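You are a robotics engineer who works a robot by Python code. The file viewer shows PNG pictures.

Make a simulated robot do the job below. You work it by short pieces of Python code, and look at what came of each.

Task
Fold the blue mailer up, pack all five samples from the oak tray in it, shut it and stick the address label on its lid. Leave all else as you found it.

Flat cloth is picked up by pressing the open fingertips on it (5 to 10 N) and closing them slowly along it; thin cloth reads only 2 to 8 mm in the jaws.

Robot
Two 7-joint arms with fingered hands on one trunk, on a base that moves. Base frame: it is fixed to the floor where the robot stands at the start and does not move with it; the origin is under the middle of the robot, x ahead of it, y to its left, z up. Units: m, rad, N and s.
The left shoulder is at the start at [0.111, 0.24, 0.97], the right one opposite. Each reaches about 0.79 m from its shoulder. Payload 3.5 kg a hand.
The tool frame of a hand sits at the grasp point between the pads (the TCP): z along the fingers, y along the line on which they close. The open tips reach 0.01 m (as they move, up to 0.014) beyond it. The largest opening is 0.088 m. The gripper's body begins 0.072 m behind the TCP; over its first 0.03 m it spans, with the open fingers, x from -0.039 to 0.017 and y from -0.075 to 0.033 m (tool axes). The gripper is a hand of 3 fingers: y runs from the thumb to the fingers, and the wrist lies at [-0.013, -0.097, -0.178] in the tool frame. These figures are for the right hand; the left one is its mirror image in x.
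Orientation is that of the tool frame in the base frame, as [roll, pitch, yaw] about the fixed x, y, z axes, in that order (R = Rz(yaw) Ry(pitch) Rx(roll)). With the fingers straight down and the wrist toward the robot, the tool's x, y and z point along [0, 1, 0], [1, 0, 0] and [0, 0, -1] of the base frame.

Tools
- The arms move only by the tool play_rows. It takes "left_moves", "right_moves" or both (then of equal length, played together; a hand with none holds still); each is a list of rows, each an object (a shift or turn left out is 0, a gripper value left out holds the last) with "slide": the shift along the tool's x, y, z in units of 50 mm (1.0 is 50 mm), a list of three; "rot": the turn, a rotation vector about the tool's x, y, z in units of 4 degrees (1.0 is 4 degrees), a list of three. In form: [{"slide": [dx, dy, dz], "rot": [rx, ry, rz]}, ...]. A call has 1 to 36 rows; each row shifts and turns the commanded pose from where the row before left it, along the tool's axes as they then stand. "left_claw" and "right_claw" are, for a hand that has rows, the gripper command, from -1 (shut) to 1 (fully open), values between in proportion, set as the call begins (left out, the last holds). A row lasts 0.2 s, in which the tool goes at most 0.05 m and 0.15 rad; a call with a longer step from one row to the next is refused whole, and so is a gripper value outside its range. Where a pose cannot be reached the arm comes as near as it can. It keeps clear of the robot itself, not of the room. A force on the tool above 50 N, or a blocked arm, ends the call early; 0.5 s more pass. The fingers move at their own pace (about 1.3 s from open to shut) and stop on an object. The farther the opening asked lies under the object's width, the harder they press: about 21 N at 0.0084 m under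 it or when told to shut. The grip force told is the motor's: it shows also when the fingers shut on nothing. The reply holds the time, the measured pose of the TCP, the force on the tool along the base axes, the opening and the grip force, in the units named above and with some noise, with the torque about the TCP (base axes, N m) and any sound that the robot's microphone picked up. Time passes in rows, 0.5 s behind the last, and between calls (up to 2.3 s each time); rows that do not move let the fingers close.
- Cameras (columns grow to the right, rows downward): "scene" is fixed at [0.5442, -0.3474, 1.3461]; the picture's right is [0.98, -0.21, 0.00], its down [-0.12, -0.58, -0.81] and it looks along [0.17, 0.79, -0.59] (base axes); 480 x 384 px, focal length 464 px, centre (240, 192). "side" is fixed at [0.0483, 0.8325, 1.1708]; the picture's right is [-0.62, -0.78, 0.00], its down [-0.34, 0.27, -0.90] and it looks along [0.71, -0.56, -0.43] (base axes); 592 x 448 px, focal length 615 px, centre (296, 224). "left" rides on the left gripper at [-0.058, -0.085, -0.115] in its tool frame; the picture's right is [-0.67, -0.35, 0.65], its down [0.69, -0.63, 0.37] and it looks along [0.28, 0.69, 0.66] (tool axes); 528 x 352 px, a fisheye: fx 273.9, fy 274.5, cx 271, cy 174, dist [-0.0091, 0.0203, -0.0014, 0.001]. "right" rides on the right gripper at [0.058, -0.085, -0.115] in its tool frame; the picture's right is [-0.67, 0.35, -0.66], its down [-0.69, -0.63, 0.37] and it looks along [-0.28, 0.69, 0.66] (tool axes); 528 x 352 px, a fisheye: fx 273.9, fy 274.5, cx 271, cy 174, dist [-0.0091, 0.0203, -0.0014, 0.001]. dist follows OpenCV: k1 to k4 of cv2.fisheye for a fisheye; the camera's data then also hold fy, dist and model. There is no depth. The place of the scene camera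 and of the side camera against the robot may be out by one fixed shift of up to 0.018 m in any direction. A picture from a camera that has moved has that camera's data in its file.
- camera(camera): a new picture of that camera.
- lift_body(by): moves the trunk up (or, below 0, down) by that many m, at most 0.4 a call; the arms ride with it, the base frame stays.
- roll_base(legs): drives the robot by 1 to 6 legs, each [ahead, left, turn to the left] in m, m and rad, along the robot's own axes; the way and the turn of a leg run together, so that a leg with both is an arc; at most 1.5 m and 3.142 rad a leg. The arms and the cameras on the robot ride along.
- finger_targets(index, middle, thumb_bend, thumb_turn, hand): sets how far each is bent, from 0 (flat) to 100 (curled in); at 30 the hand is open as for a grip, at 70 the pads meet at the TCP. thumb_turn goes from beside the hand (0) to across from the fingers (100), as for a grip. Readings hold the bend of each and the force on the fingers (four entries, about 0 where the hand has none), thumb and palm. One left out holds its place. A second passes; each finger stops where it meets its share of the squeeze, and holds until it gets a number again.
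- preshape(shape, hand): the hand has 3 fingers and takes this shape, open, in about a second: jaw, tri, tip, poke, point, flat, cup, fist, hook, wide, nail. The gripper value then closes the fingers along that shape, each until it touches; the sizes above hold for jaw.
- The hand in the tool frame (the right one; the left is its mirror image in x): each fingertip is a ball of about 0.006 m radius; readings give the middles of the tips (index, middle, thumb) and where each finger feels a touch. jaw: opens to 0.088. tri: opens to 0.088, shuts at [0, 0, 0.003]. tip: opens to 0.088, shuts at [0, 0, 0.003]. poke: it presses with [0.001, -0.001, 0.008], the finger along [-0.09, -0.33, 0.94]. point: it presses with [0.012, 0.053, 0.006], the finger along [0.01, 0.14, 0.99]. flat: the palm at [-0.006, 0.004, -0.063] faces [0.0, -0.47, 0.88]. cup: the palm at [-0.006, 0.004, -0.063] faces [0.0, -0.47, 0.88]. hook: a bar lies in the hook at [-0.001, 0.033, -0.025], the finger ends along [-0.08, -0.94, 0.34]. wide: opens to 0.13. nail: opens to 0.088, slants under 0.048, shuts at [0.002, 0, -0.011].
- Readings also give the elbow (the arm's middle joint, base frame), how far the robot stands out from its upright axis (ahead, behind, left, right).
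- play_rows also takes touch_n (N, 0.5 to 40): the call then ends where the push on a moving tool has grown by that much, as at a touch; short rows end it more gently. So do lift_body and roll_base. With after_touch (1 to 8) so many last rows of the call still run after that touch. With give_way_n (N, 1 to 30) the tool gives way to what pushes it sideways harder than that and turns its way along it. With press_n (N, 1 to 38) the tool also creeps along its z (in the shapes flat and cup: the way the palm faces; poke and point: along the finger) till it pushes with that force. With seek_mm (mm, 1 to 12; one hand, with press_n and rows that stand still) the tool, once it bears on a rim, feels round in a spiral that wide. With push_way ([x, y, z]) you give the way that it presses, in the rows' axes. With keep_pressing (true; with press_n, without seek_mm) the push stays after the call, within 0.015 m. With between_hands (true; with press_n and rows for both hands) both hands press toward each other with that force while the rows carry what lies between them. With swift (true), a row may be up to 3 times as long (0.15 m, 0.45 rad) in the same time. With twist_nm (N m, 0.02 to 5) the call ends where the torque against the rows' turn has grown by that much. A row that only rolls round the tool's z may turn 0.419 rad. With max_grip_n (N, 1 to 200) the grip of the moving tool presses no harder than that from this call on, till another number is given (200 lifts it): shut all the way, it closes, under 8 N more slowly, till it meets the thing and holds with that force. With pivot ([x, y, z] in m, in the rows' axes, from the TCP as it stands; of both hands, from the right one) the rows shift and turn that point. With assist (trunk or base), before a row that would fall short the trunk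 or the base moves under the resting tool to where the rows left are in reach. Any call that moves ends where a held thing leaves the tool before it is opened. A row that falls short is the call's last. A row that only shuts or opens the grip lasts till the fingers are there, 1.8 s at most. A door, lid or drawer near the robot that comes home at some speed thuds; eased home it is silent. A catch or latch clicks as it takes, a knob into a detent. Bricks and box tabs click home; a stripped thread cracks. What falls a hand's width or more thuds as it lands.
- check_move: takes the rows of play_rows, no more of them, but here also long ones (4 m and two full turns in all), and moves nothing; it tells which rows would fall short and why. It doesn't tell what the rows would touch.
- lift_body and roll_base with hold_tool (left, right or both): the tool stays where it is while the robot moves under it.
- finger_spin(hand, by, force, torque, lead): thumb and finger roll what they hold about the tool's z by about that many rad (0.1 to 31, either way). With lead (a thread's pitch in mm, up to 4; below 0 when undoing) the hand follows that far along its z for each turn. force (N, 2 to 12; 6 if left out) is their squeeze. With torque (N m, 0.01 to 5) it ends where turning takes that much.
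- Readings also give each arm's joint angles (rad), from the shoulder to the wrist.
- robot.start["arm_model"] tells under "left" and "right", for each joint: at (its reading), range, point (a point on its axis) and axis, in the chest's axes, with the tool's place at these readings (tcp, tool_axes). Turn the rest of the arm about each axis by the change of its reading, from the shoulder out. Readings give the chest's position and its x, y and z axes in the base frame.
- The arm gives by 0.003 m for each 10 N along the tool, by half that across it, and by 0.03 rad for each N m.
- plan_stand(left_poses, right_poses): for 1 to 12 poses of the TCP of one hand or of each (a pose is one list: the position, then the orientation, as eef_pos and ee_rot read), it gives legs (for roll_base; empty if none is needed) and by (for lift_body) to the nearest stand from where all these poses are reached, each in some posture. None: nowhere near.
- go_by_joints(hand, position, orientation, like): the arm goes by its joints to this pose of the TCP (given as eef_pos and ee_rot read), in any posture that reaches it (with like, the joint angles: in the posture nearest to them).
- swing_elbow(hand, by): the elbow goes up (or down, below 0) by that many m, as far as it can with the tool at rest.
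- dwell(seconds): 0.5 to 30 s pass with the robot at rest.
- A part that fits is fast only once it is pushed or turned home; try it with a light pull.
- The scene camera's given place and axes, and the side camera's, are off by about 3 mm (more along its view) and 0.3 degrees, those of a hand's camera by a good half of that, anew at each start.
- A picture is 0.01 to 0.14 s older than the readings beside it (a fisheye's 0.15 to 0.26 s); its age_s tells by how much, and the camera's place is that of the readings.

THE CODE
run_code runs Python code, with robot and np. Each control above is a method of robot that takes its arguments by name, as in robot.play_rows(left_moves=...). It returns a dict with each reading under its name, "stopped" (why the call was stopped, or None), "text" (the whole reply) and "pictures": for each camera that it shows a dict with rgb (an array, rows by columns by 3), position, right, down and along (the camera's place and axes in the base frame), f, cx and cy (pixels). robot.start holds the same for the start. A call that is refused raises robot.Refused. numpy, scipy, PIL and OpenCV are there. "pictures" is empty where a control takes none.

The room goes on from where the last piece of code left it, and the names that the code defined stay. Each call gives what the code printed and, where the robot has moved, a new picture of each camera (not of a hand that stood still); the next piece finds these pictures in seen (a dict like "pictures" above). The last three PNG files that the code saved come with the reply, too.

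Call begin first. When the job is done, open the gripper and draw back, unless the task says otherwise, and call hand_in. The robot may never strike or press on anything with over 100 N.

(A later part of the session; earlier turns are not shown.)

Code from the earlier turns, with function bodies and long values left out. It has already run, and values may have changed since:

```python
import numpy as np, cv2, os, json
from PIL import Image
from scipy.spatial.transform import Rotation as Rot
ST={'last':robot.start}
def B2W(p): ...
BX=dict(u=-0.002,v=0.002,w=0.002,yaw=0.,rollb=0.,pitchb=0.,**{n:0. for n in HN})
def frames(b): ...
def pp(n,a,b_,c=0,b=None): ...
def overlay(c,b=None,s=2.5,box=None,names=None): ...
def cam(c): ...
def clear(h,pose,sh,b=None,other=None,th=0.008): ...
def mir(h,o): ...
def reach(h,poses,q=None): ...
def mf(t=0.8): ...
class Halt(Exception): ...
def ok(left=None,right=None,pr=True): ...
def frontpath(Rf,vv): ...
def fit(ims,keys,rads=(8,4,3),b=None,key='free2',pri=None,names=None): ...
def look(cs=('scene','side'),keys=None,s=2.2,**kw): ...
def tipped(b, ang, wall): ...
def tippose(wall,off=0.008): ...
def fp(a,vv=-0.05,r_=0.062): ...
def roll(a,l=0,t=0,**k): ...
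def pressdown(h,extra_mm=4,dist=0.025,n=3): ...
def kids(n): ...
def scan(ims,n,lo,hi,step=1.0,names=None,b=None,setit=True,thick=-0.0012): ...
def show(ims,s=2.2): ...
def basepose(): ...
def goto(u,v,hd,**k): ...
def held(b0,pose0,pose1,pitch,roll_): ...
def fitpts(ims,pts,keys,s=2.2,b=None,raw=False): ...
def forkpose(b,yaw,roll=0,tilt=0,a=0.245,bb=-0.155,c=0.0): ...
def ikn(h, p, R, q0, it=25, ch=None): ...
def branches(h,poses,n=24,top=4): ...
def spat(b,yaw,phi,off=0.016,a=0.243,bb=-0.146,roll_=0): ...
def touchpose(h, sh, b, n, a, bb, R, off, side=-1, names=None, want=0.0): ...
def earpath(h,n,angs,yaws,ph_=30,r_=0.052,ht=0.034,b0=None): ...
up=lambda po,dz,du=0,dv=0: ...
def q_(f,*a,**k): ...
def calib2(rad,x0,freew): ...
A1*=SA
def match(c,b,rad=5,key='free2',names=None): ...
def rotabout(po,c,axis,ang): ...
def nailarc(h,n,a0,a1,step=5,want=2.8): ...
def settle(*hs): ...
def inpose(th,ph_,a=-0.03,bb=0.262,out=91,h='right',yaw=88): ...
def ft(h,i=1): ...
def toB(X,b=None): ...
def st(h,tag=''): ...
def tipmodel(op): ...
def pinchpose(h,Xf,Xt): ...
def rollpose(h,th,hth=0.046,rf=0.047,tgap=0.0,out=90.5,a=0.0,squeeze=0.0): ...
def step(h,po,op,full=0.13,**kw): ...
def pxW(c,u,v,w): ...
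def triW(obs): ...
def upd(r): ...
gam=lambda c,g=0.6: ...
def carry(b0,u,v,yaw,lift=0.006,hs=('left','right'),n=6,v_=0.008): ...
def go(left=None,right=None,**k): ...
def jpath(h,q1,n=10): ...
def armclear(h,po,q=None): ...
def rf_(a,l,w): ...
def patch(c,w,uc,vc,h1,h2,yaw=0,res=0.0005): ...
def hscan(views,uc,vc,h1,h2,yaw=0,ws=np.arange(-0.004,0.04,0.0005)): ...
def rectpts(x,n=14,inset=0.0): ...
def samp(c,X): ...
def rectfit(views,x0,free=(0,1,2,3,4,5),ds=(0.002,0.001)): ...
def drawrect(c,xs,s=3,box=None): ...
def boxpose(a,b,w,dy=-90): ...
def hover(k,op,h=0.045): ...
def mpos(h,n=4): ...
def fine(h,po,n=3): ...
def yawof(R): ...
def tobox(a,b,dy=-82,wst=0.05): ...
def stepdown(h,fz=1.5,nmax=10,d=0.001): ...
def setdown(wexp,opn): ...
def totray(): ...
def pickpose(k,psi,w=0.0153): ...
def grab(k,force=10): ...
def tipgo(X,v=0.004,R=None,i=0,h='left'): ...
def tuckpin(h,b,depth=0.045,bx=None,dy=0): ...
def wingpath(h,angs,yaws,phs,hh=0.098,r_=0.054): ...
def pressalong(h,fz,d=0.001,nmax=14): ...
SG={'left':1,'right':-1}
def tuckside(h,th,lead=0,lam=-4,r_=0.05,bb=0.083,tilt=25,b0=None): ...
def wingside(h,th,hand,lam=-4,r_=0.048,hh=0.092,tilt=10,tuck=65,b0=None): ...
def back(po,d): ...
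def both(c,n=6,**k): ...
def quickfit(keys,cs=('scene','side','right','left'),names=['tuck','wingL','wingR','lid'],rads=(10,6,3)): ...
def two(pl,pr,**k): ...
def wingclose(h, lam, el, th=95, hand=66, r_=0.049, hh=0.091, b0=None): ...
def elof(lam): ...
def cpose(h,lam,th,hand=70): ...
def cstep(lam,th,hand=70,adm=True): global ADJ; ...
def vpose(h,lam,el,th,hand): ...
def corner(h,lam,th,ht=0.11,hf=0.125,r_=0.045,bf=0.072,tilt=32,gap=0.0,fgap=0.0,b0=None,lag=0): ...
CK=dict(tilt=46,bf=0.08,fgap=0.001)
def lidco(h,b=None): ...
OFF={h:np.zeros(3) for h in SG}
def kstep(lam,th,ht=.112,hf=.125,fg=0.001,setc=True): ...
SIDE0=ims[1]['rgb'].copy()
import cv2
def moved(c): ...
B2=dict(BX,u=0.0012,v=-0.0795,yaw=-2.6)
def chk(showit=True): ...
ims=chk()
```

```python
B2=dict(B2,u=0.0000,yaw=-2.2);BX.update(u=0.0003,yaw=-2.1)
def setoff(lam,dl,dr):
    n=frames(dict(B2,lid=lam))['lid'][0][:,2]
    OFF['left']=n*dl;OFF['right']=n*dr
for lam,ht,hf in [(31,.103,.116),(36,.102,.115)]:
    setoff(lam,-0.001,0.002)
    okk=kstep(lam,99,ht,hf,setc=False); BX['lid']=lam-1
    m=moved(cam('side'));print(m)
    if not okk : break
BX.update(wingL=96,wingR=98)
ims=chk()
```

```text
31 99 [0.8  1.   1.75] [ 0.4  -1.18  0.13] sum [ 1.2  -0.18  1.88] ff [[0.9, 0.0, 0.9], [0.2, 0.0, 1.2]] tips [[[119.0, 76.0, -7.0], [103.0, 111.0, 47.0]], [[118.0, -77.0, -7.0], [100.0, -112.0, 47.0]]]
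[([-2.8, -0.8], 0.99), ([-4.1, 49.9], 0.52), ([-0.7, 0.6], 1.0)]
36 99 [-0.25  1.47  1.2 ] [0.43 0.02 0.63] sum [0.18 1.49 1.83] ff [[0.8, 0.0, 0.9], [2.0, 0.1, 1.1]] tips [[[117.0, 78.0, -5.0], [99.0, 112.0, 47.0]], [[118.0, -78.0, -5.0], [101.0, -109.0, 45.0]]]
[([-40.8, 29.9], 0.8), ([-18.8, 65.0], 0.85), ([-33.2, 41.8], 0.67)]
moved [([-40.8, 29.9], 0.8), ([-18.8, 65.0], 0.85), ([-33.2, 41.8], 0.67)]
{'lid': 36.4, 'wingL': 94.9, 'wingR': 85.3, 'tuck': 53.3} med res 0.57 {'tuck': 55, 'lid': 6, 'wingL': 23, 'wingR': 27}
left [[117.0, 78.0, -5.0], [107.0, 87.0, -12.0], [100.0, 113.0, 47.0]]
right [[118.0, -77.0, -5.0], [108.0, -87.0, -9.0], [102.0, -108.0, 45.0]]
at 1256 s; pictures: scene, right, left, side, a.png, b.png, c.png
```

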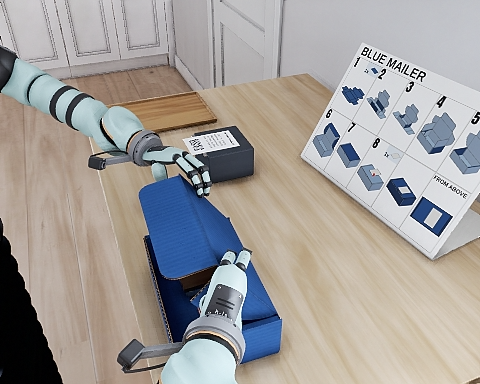

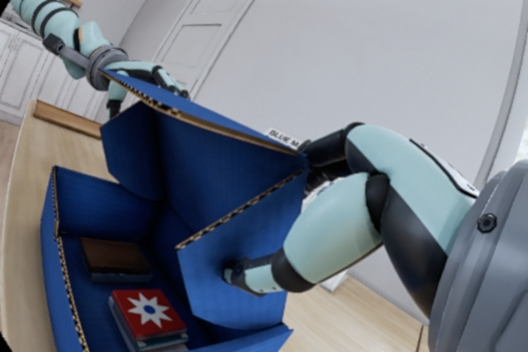

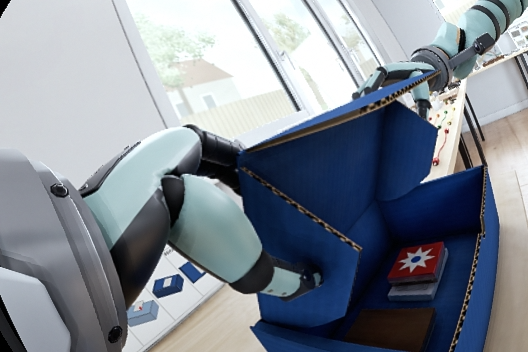

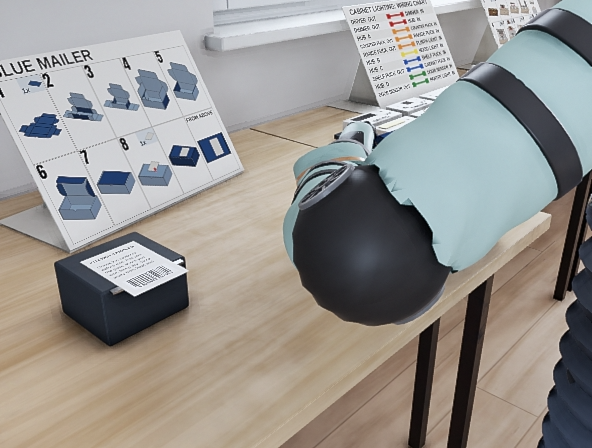

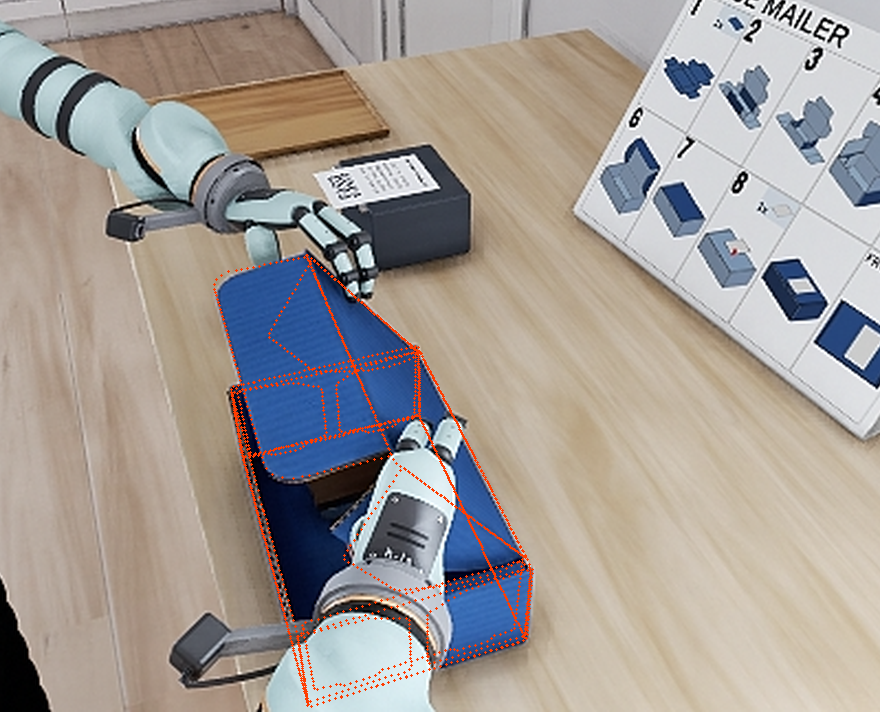

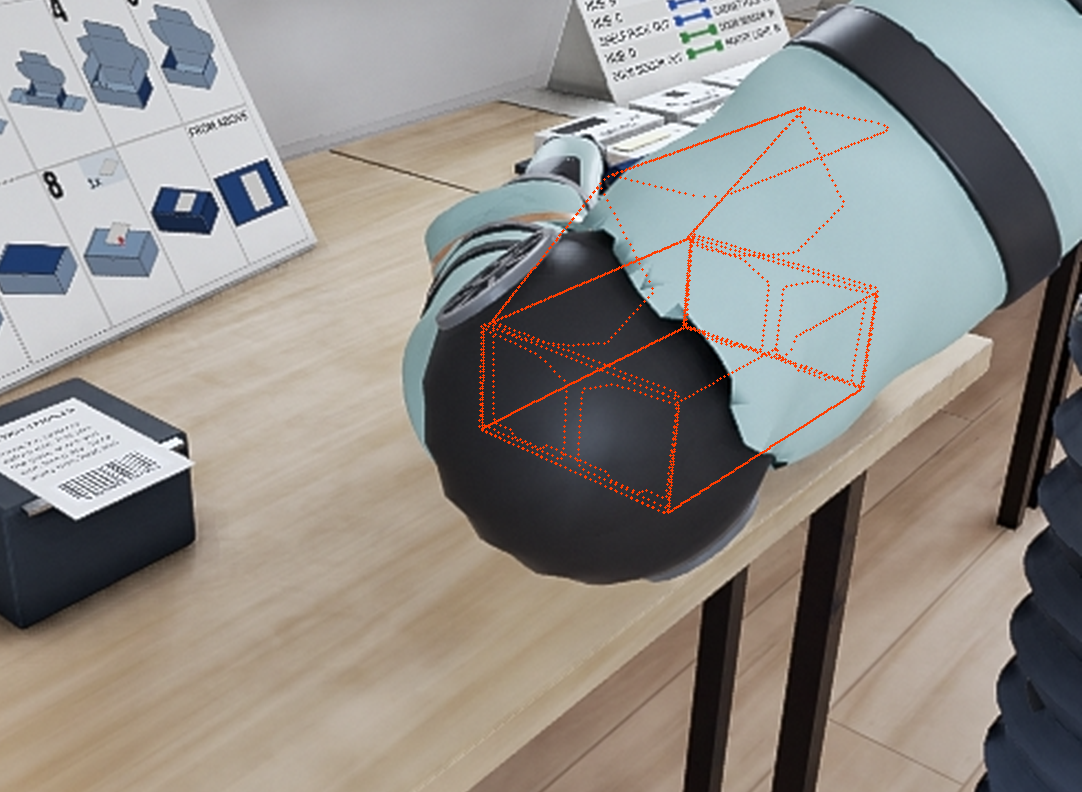

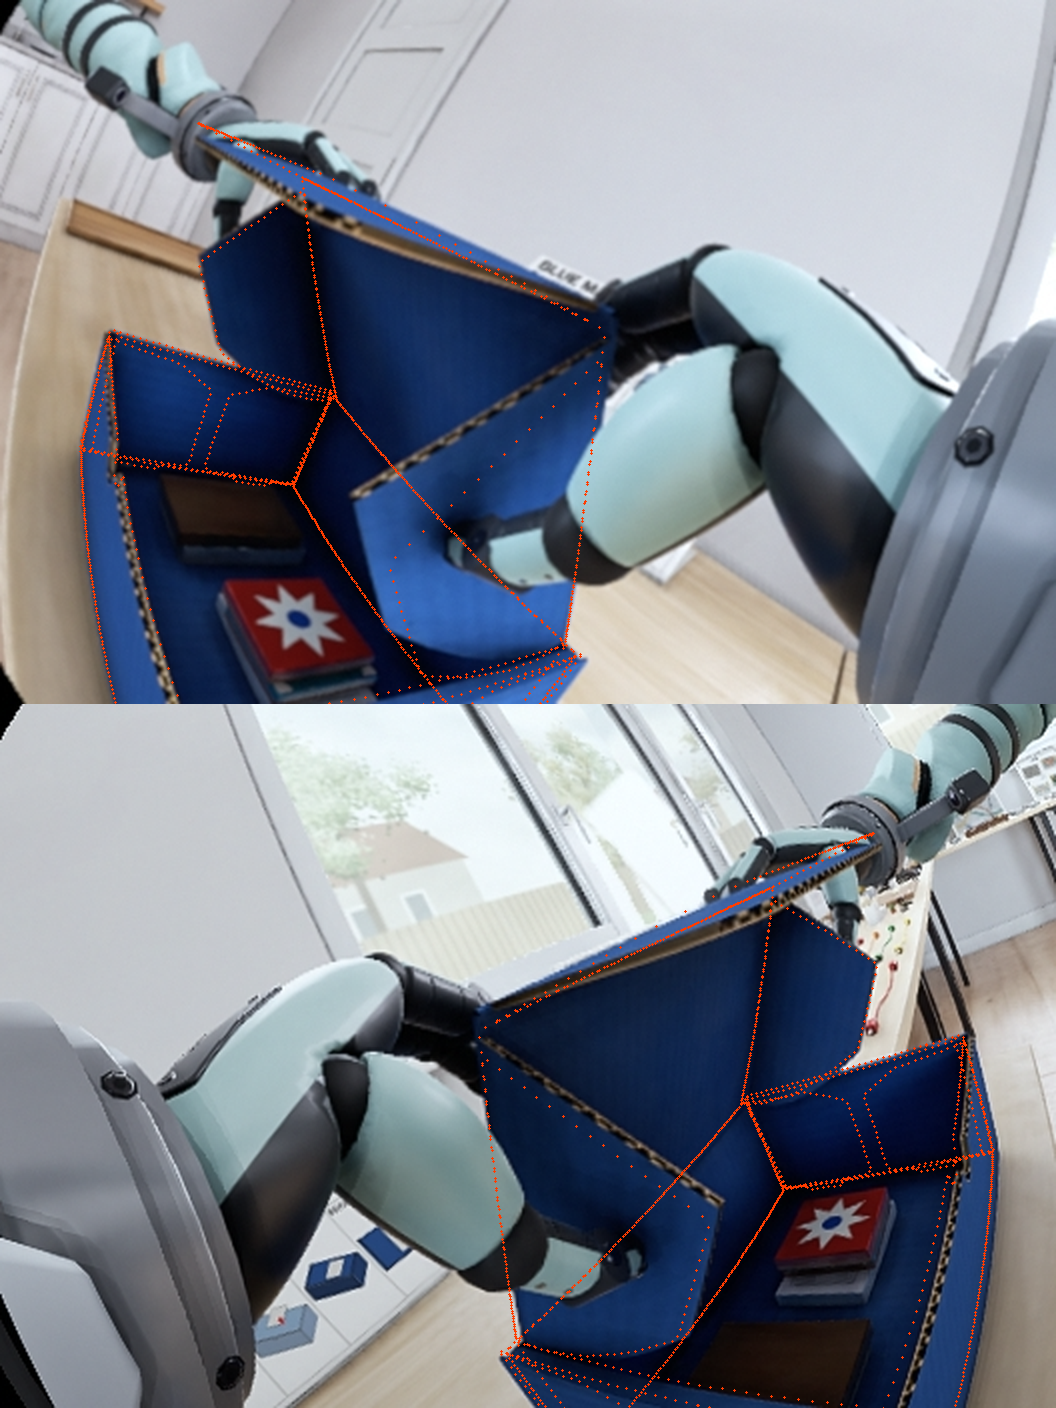

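```python
r=ST['last']
print([k for k in r if 'elbow' in k]); print({h:np.round(B2W(np.array(r[h+'_elbow'])),3) for h in SG if h+'_elbow' in r})
for lam,ht,hf in [(42,.101,.114),(48,.100,.113)]:
    setoff(lam,-0.001,0.001)
    okk=kstep(lam,98,ht,hf,setc=False); BX['lid']=lam-2
    r=ST['last'];print({h:np.round(B2W(np.array(r[h+'_elbow'])),3) for h in SG if h+'_elbow' in r})
    if not okk : break
BX.update(wingL=96,wingR=98,tuck=62)
ims=[cam(c) for c in ('scene','side','right','left')]
show(ims[:1]);Image.fromarray(np.vstack([overlay(ims[2],s=2),overlay(ims[3],s=2)])).save('c.png')
```

```text
['left_elbow', 'right_elbow']
{'left': array([-0.267,  0.403,  0.28 ]), 'right': array([-0.318, -0.519,  0.284])}
42 98 [-0.59  1.76  0.75] [ 0.01 -0.85  1.84] sum [-0.58  0.91  2.59] ff [[0.0, 0.0, 0.8], [1.3, 0.0, 1.0]] tips [[[116.0, 77.0, -6.0], [99.0, 112.0, 48.0]], [[115.0, -78.0, -4.0], [99.0, -110.0, 46.0]]]
{'left': array([-0.288,  0.394,  0.258]), 'right': array([-0.333, -0.513,  0.264])}
48 98 [-0.55  1.09  0.26] [-0.09 -1.68  1.8 ] sum [-0.64 -0.59  2.06] ff [[0.0, 0.0, 1.4], [1.4, 0.0, 1.2]] tips [[[115.0, 77.0, -5.0], [100.0, 113.0, 48.0]], [[115.0, -76.0, -5.0], [100.0, -110.0, 47.0]]]
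{'left': array([-0.305,  0.386,  0.24 ]), 'right': array([-0.351, -0.501,  0.243])}
at 1260 s; pictures: scene, right, left, side, a.png, c.png
```

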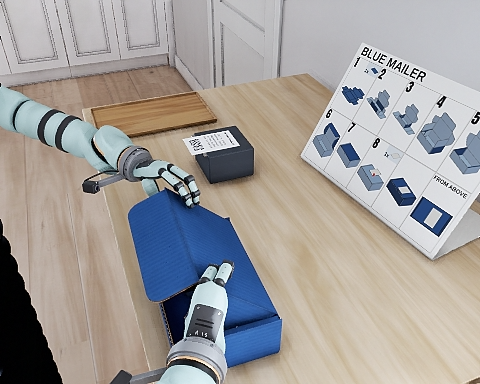

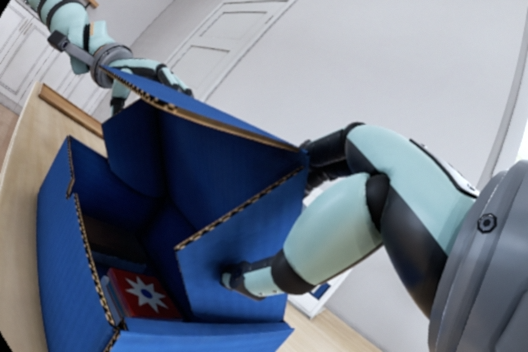

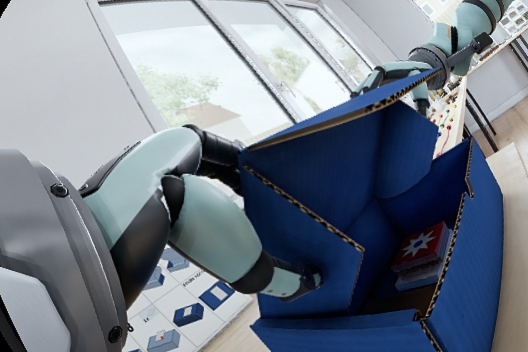

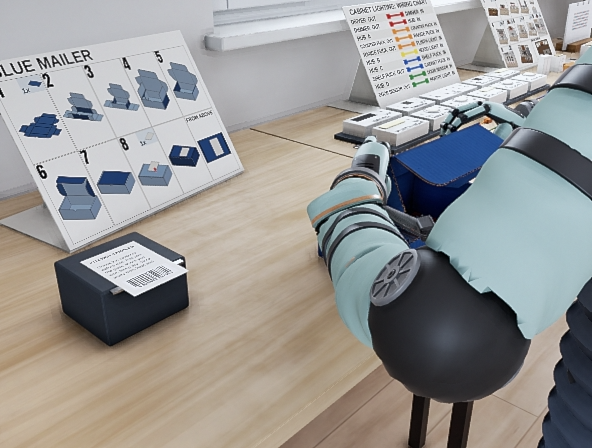

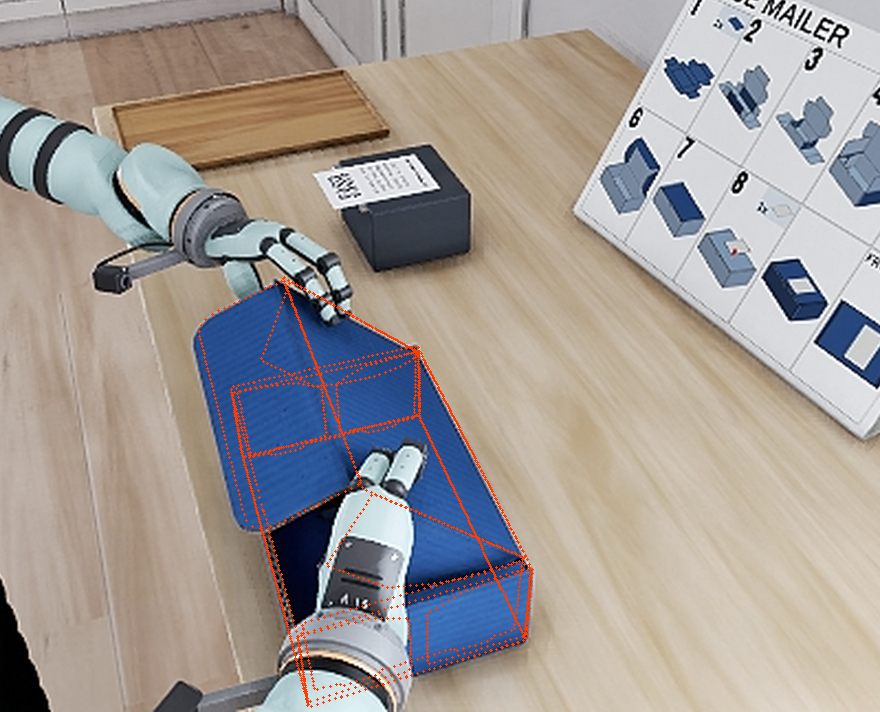

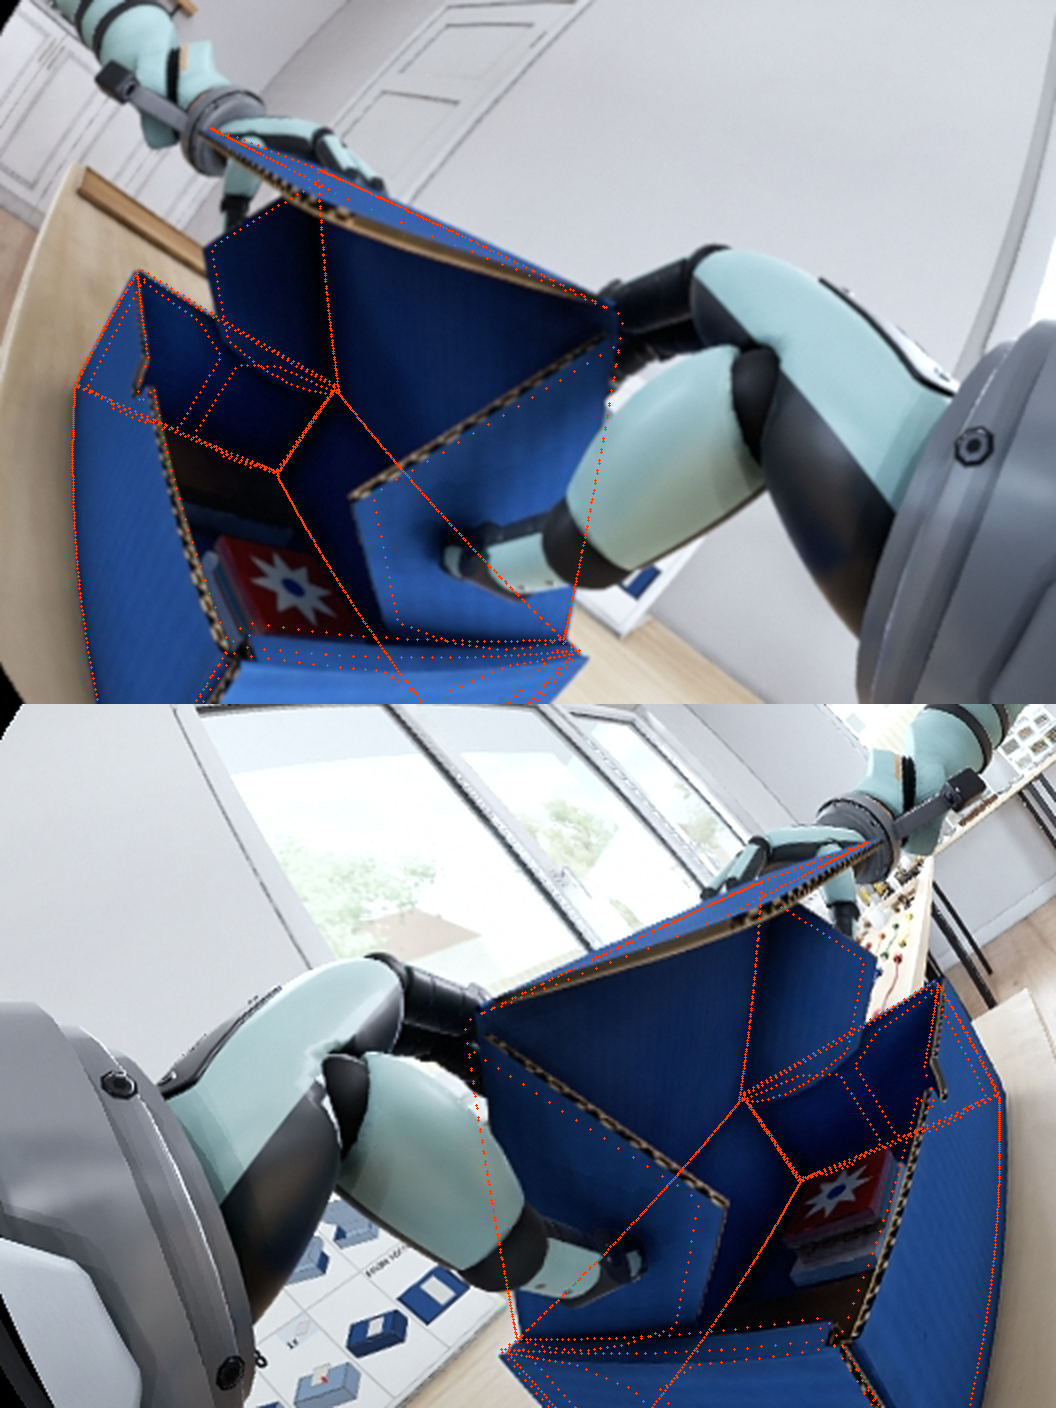

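```python
setoff(53,-0.001,0.001)
P0={h:corner(h,53,98,.100,.113,b0=B2,**CK) for h in SG}
op=P0['left'][1];c_=op/0.044-1
fI,tI=tipmodel(op)
def lidpush(h,lam,roll_,hf=.113,bf=0.08,dc=-0.007,lamR=53):
    R0=P0[h][0][1];ax=frames(dict(B2,lid=lamR))['lid'][0][:,0]
    R=Rot.from_rotvec(ax*np.radians(-SG[h]*roll_)).as_matrix()@R0
    X=pp('lid',A1+hf,SG[h]*bf,dc,dict(B2,lid=lam));f=fI*[SG[h]*-1 if 0 else 1,1,1]
    return (X-R@f,R)
for lam,ro in [(53,0),(53,15),(53,30),(53,40),(60,40),(70,40),(75,40)]:
    for h in SG:
        po=lidpush(h,lam,ro);b=dict(B2,lid=lam+1,wingL=91,wingR=91,tuck=60)
        print(lam,ro,h,np.round(po[0],3),np.round(po[1][:,2],2),clear(h,po,c_,b))
print(ok(left=[lidpush('left',*a) for a in[(53,0),(53,40),(70,40)]],right=[lidpush('right',*a) for a in[(53,0),(53,40),(70,40)]]))
```

```text
53 0 left [-0.017  0.019  0.128] [ 0.38 -0.72 -0.59] {'lid': ('index', -1.0), 'tuck': ('index', 2.8), 'wingL': ('thumb', -6.3)}
53 0 right [-0.024 -0.176  0.128] [ 0.43  0.69 -0.59] {'lid': ('index', -1.0), 'tuck': ('index', 2.8), 'wingR': ('thumb', -6.3)}
53 15 left [-0.013  0.025  0.133] [ 0.27 -0.63 -0.73] {'lid': ('index', -1.7), 'wingL': ('thumb', 6.9)}
53 15 right [-0.021 -0.183  0.133] [ 0.32  0.61 -0.73] {'lid': ('index', -1.7), 'wingR': ('thumb', 6.9)}
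53 30 left [-0.009  0.03   0.138] [ 0.19 -0.5  -0.84] {'lid': ('index', -2.1)}
53 30 right [-0.017 -0.188  0.138] [ 0.23  0.49 -0.84] {'lid': ('index', -2.1)}
53 40 left [-0.005  0.032  0.142] [ 0.15 -0.4  -0.9 ] {'lid': ('index', -2.3)}
53 40 right [-0.014 -0.19   0.142] [ 0.18  0.39 -0.9 ] {'lid': ('index', -2.3)}
60 40 left [-0.014  0.032  0.131] [ 0.15 -0.4  -0.9 ] {'lid': ('index', -1.9)}
60 40 right [-0.022 -0.19   0.131] [ 0.18  0.39 -0.9 ] {'lid': ('index', -1.9)}
70 40 left [-0.023  0.032  0.114] [ 0.15 -0.4  -0.9 ] {'lid': ('index', -1.3)}
70 40 right [-0.032 -0.189  0.114] [ 0.18  0.39 -0.9 ] {'lid': ('index', -1.3)}
75 40 left [-0.027  0.033  0.105] [ 0.15 -0.4  -0.9 ] {'lid': ('index', -0.9)}
75 40 right [-0.035 -0.189  0.105] [ 0.18  0.39 -0.9 ] {'lid': ('index', -0.9)}
True
at 1260 s; pictures: scene, side
```

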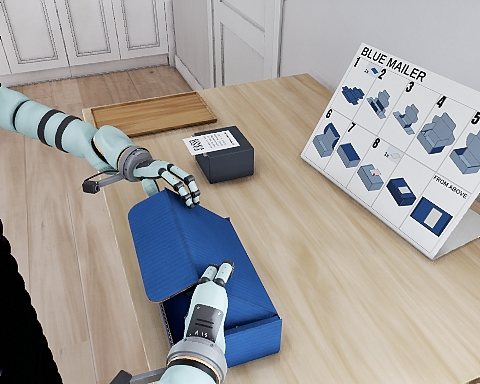

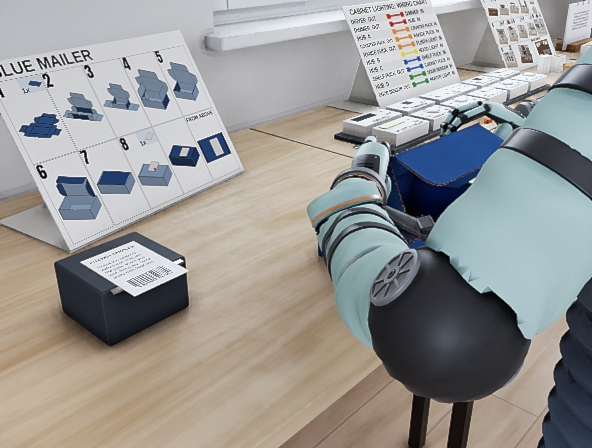

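```python
kstep(53,96,.100,.113,setc=False)
def lp(lam,ro,**k):
    two(lidpush('left',lam,ro,**k),lidpush('right',lam,ro,**k),v=0.003,w=0.05,hold=1);f=mf(0.5)
    print(lam,ro,f['left'],f['right'],'sum',f['left']+f['right'],'ff',[[ST['last'][h+'_finger forces'][i] for i in(0,1,4)] for h in SG],[lidco(h,dict(B2,lid=lam))[:2] for h in SG])
    return max(np.linalg.norm(f[h]) for h in SG)<9
for lam,ro in [(53,15),(53,35),(59,35),(65,35)]:
    if not lp(lam,ro): break
BX.update(lid=66,wingL=91,wingR=91,tuck=60)
ims=[cam(c) for c in ('scene','side','right','left')]
fit(ims,['lid','tuck'],rads=(8,4,3),names=['tuck','lid'])
show(ims[:2]);Image.fromarray(np.vstack([overlay(ims[2],s=2),overlay(ims[3],s=2)])).save('c.png')
```

```text
53 96 [-0.72  1.28  0.05] [ 0.35 -1.01  1.57] sum [-0.37  0.27  1.62] ff [[0.0, 0.0, 0.9], [1.6, 0.1, 1.0]] tips [[[115.0, 76.0, -6.0], [99.0, 115.0, 48.0]], [[114.0, -77.0, -5.0], [99.0, -111.0, 46.0]]]
53 15 [1.37 0.19 1.04] [ 0.5   0.16 -0.28] sum [1.87 0.35 0.76] ff [[1.4, 0.0, 0.1], [0.0, 0.0, 0.1]] [[[116.0, 77.0, -4.0], [108.0, 83.0, -12.0]], [[116.0, -78.0, -5.0], [106.0, -82.0, -14.0]]]
53 35 [ 1.29 -0.12  1.36] [-0.42 -0.33 -0.03] sum [ 0.87 -0.45  1.33] ff [[2.0, 0.0, 0.0], [0.1, 0.0, 0.1]] [[[117.0, 78.0, -1.0], [108.0, 80.0, -10.0]], [[116.0, -79.0, -4.0], [106.0, -80.0, -14.0]]]
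59 35 [ 1.27 -0.43  1.67] [ 0.5  0.1 -0.2] sum [ 1.77 -0.33  1.47] ff [[1.9, 0.0, 0.0], [0.1, 0.1, 0.0]] [[[116.0, 79.0, -4.0], [105.0, 81.0, -11.0]], [[116.0, -78.0, -6.0], [106.0, -79.0, -15.0]]]
65 35 [ 1.1  -0.27  1.27] [-0.05 -0.18  0.22] sum [ 1.05 -0.45  1.49] ff [[0.9, 0.1, 0.0], [0.1, 0.0, 0.1]] [[[118.0, 79.0, -3.0], [107.0, 79.0, -9.0]], [[115.0, -78.0, -6.0], [103.0, -79.0, -14.0]]]
{'lid': 66.5, 'tuck': 58.7} med res 0.98 {'tuck': 174, 'lid': 6}
at 1269 s; pictures: scene, right, left, side, a.png, b.png, c.png
```

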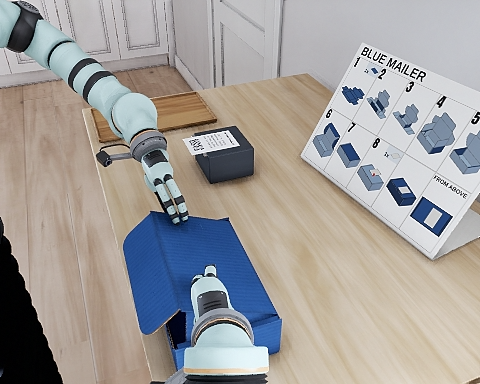

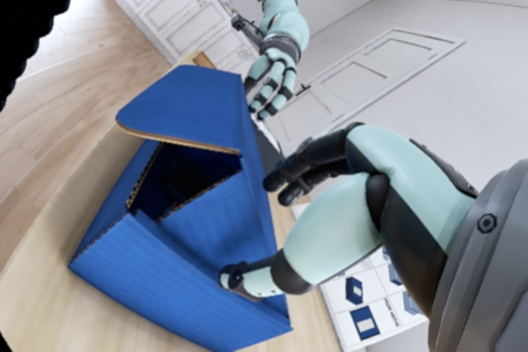

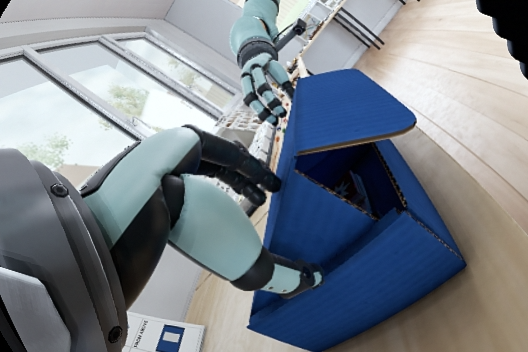

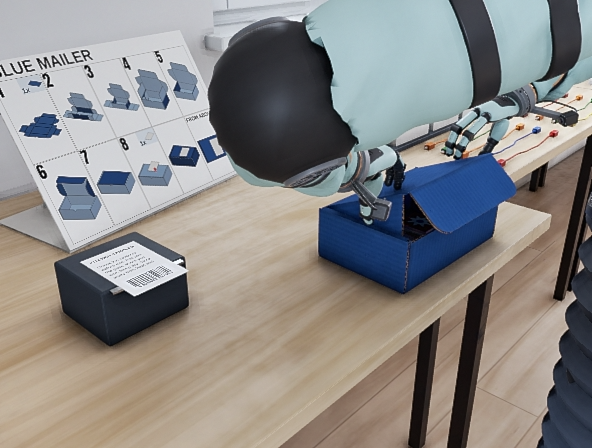

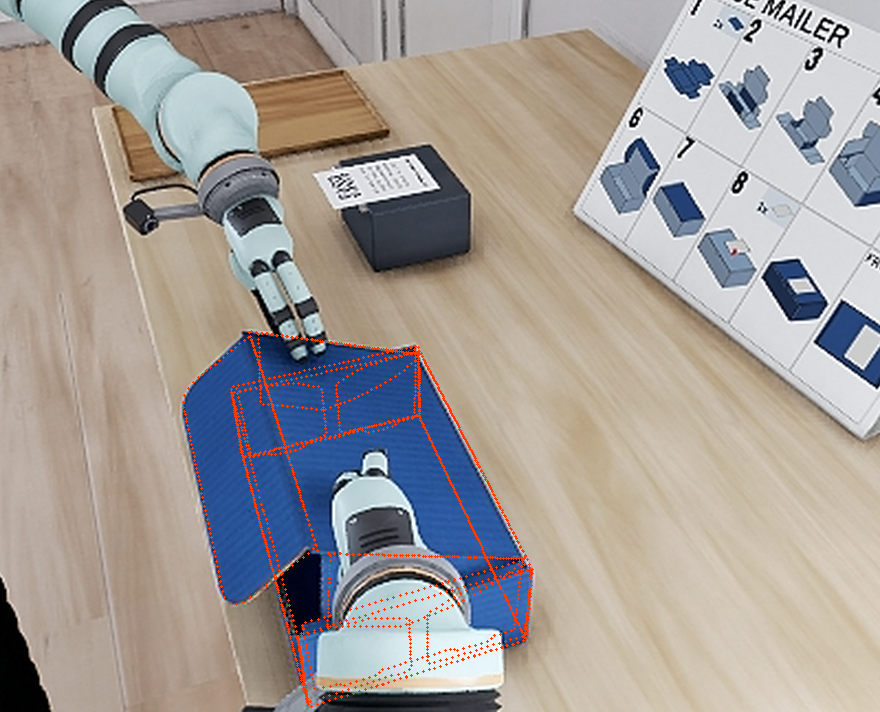

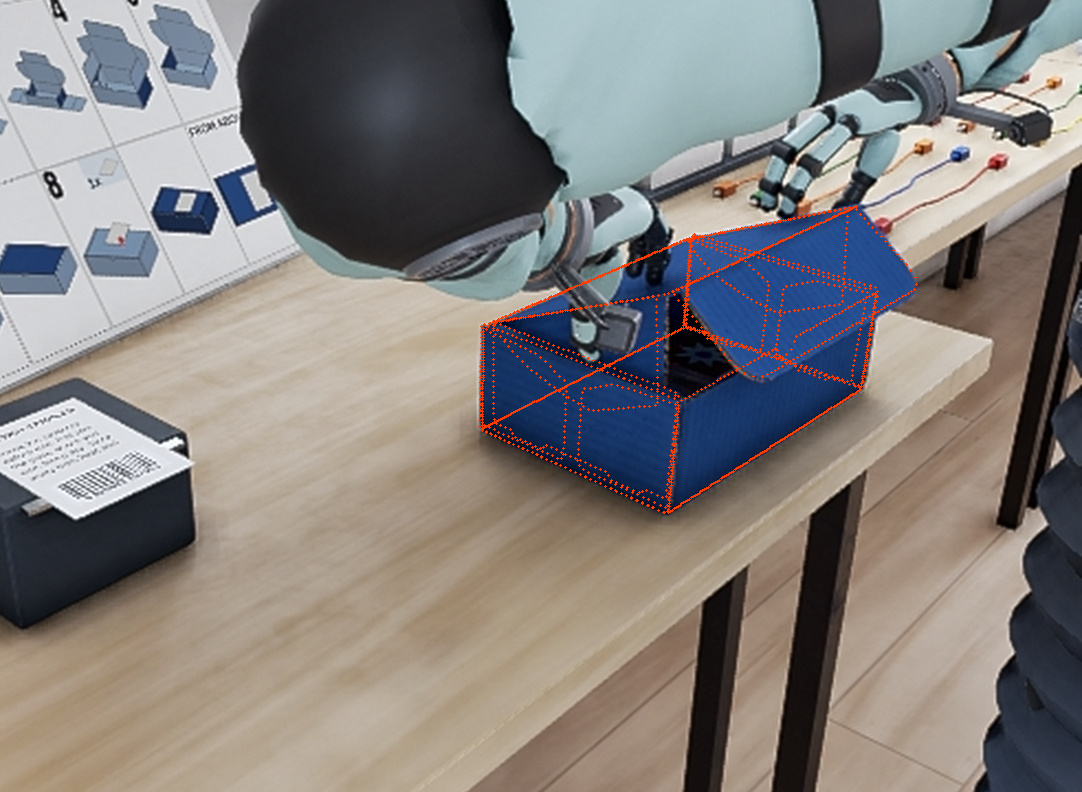

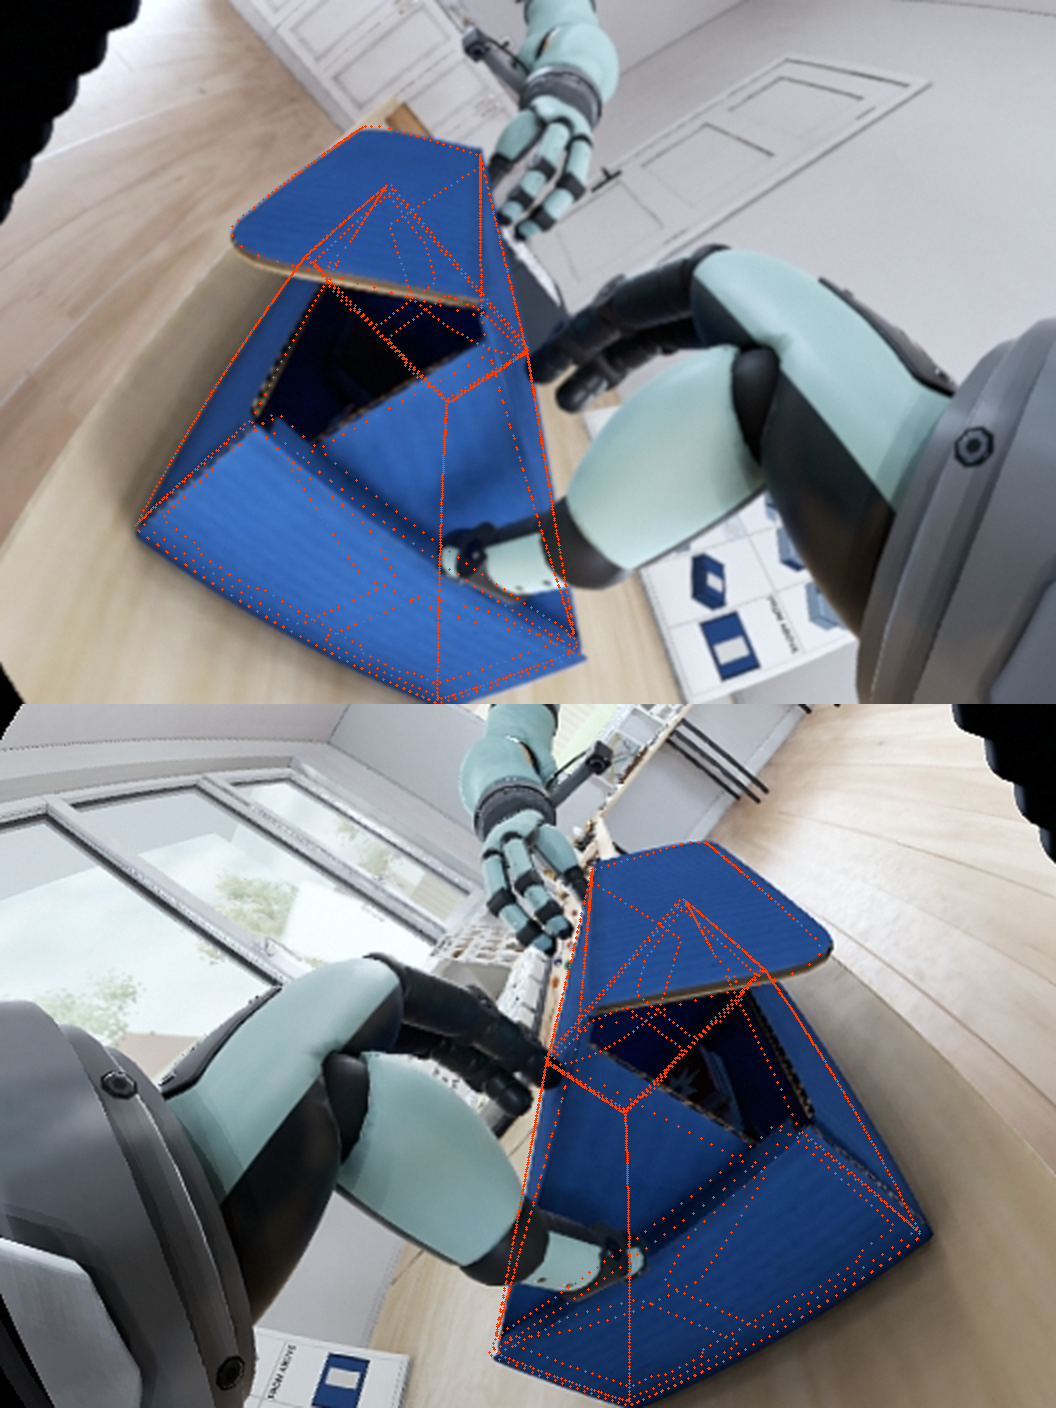

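```python
def lidfit(cs=('scene','side','right','left'),l0=None,keys=['lid','tuck'],rads=(10,5,3)):
    ims=[cam(c) for c in cs]
    if l0 is not None: BX['lid']=l0
    fit(ims,keys,rads=rads,names=['tuck','lid']);return ims
for lam in (62,58,54):
    lp(lam,35)
    ims=lidfit(l0=max(lam+2,BX['lid']-2))
show(ims[:2]);Image.fromarray(np.vstack([overlay(ims[2],s=2),overlay(ims[3],s=2)])).save('c.png')
```

```text
62 35 [0.4  0.37 0.71] [-0.31 -0.2  -0.22] sum [0.09 0.17 0.49] ff [[0.5, 0.0, 0.0], [0.1, 0.0, 0.1]] [[[116.0, 78.0, -2.0], [106.0, 81.0, -11.0]], [[116.0, -78.0, -7.0], [105.0, -79.0, -15.0]]]
{'lid': 64.4, 'tuck': 56.8} med res 0.69 {'tuck': 208, 'lid': 7}
58 35 [0.38 0.02 0.43] [0.15 0.04 0.04] sum [0.53 0.06 0.47] ff [[0.2, 0.0, 0.0], [0.0, 0.0, 0.0]] [[[116.0, 77.0, -2.0], [106.0, 80.0, -11.0]], [[115.0, -77.0, -5.0], [104.0, -78.0, -14.0]]]
{'lid': 60.0, 'tuck': 58.1} med res 0.93 {'tuck': 163, 'lid': 7}
54 35 [ 0.06  0.02 -0.14] [-0.05 -0.32 -0.03] sum [ 0.01 -0.3  -0.17] ff [[0.0, 0.0, 0.0], [0.0, 0.0, 0.0]] [[[116.0, 78.0, -1.0], [107.0, 81.0, -12.0]], [[115.0, -79.0, -6.0], [105.0, -80.0, -16.0]]]
{'lid': 58.5, 'tuck': 56.8} med res 0.66 {'tuck': 189, 'lid': 7}
at 1274 s; pictures: scene, right, left, side, a.png, b.png, c.png
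```

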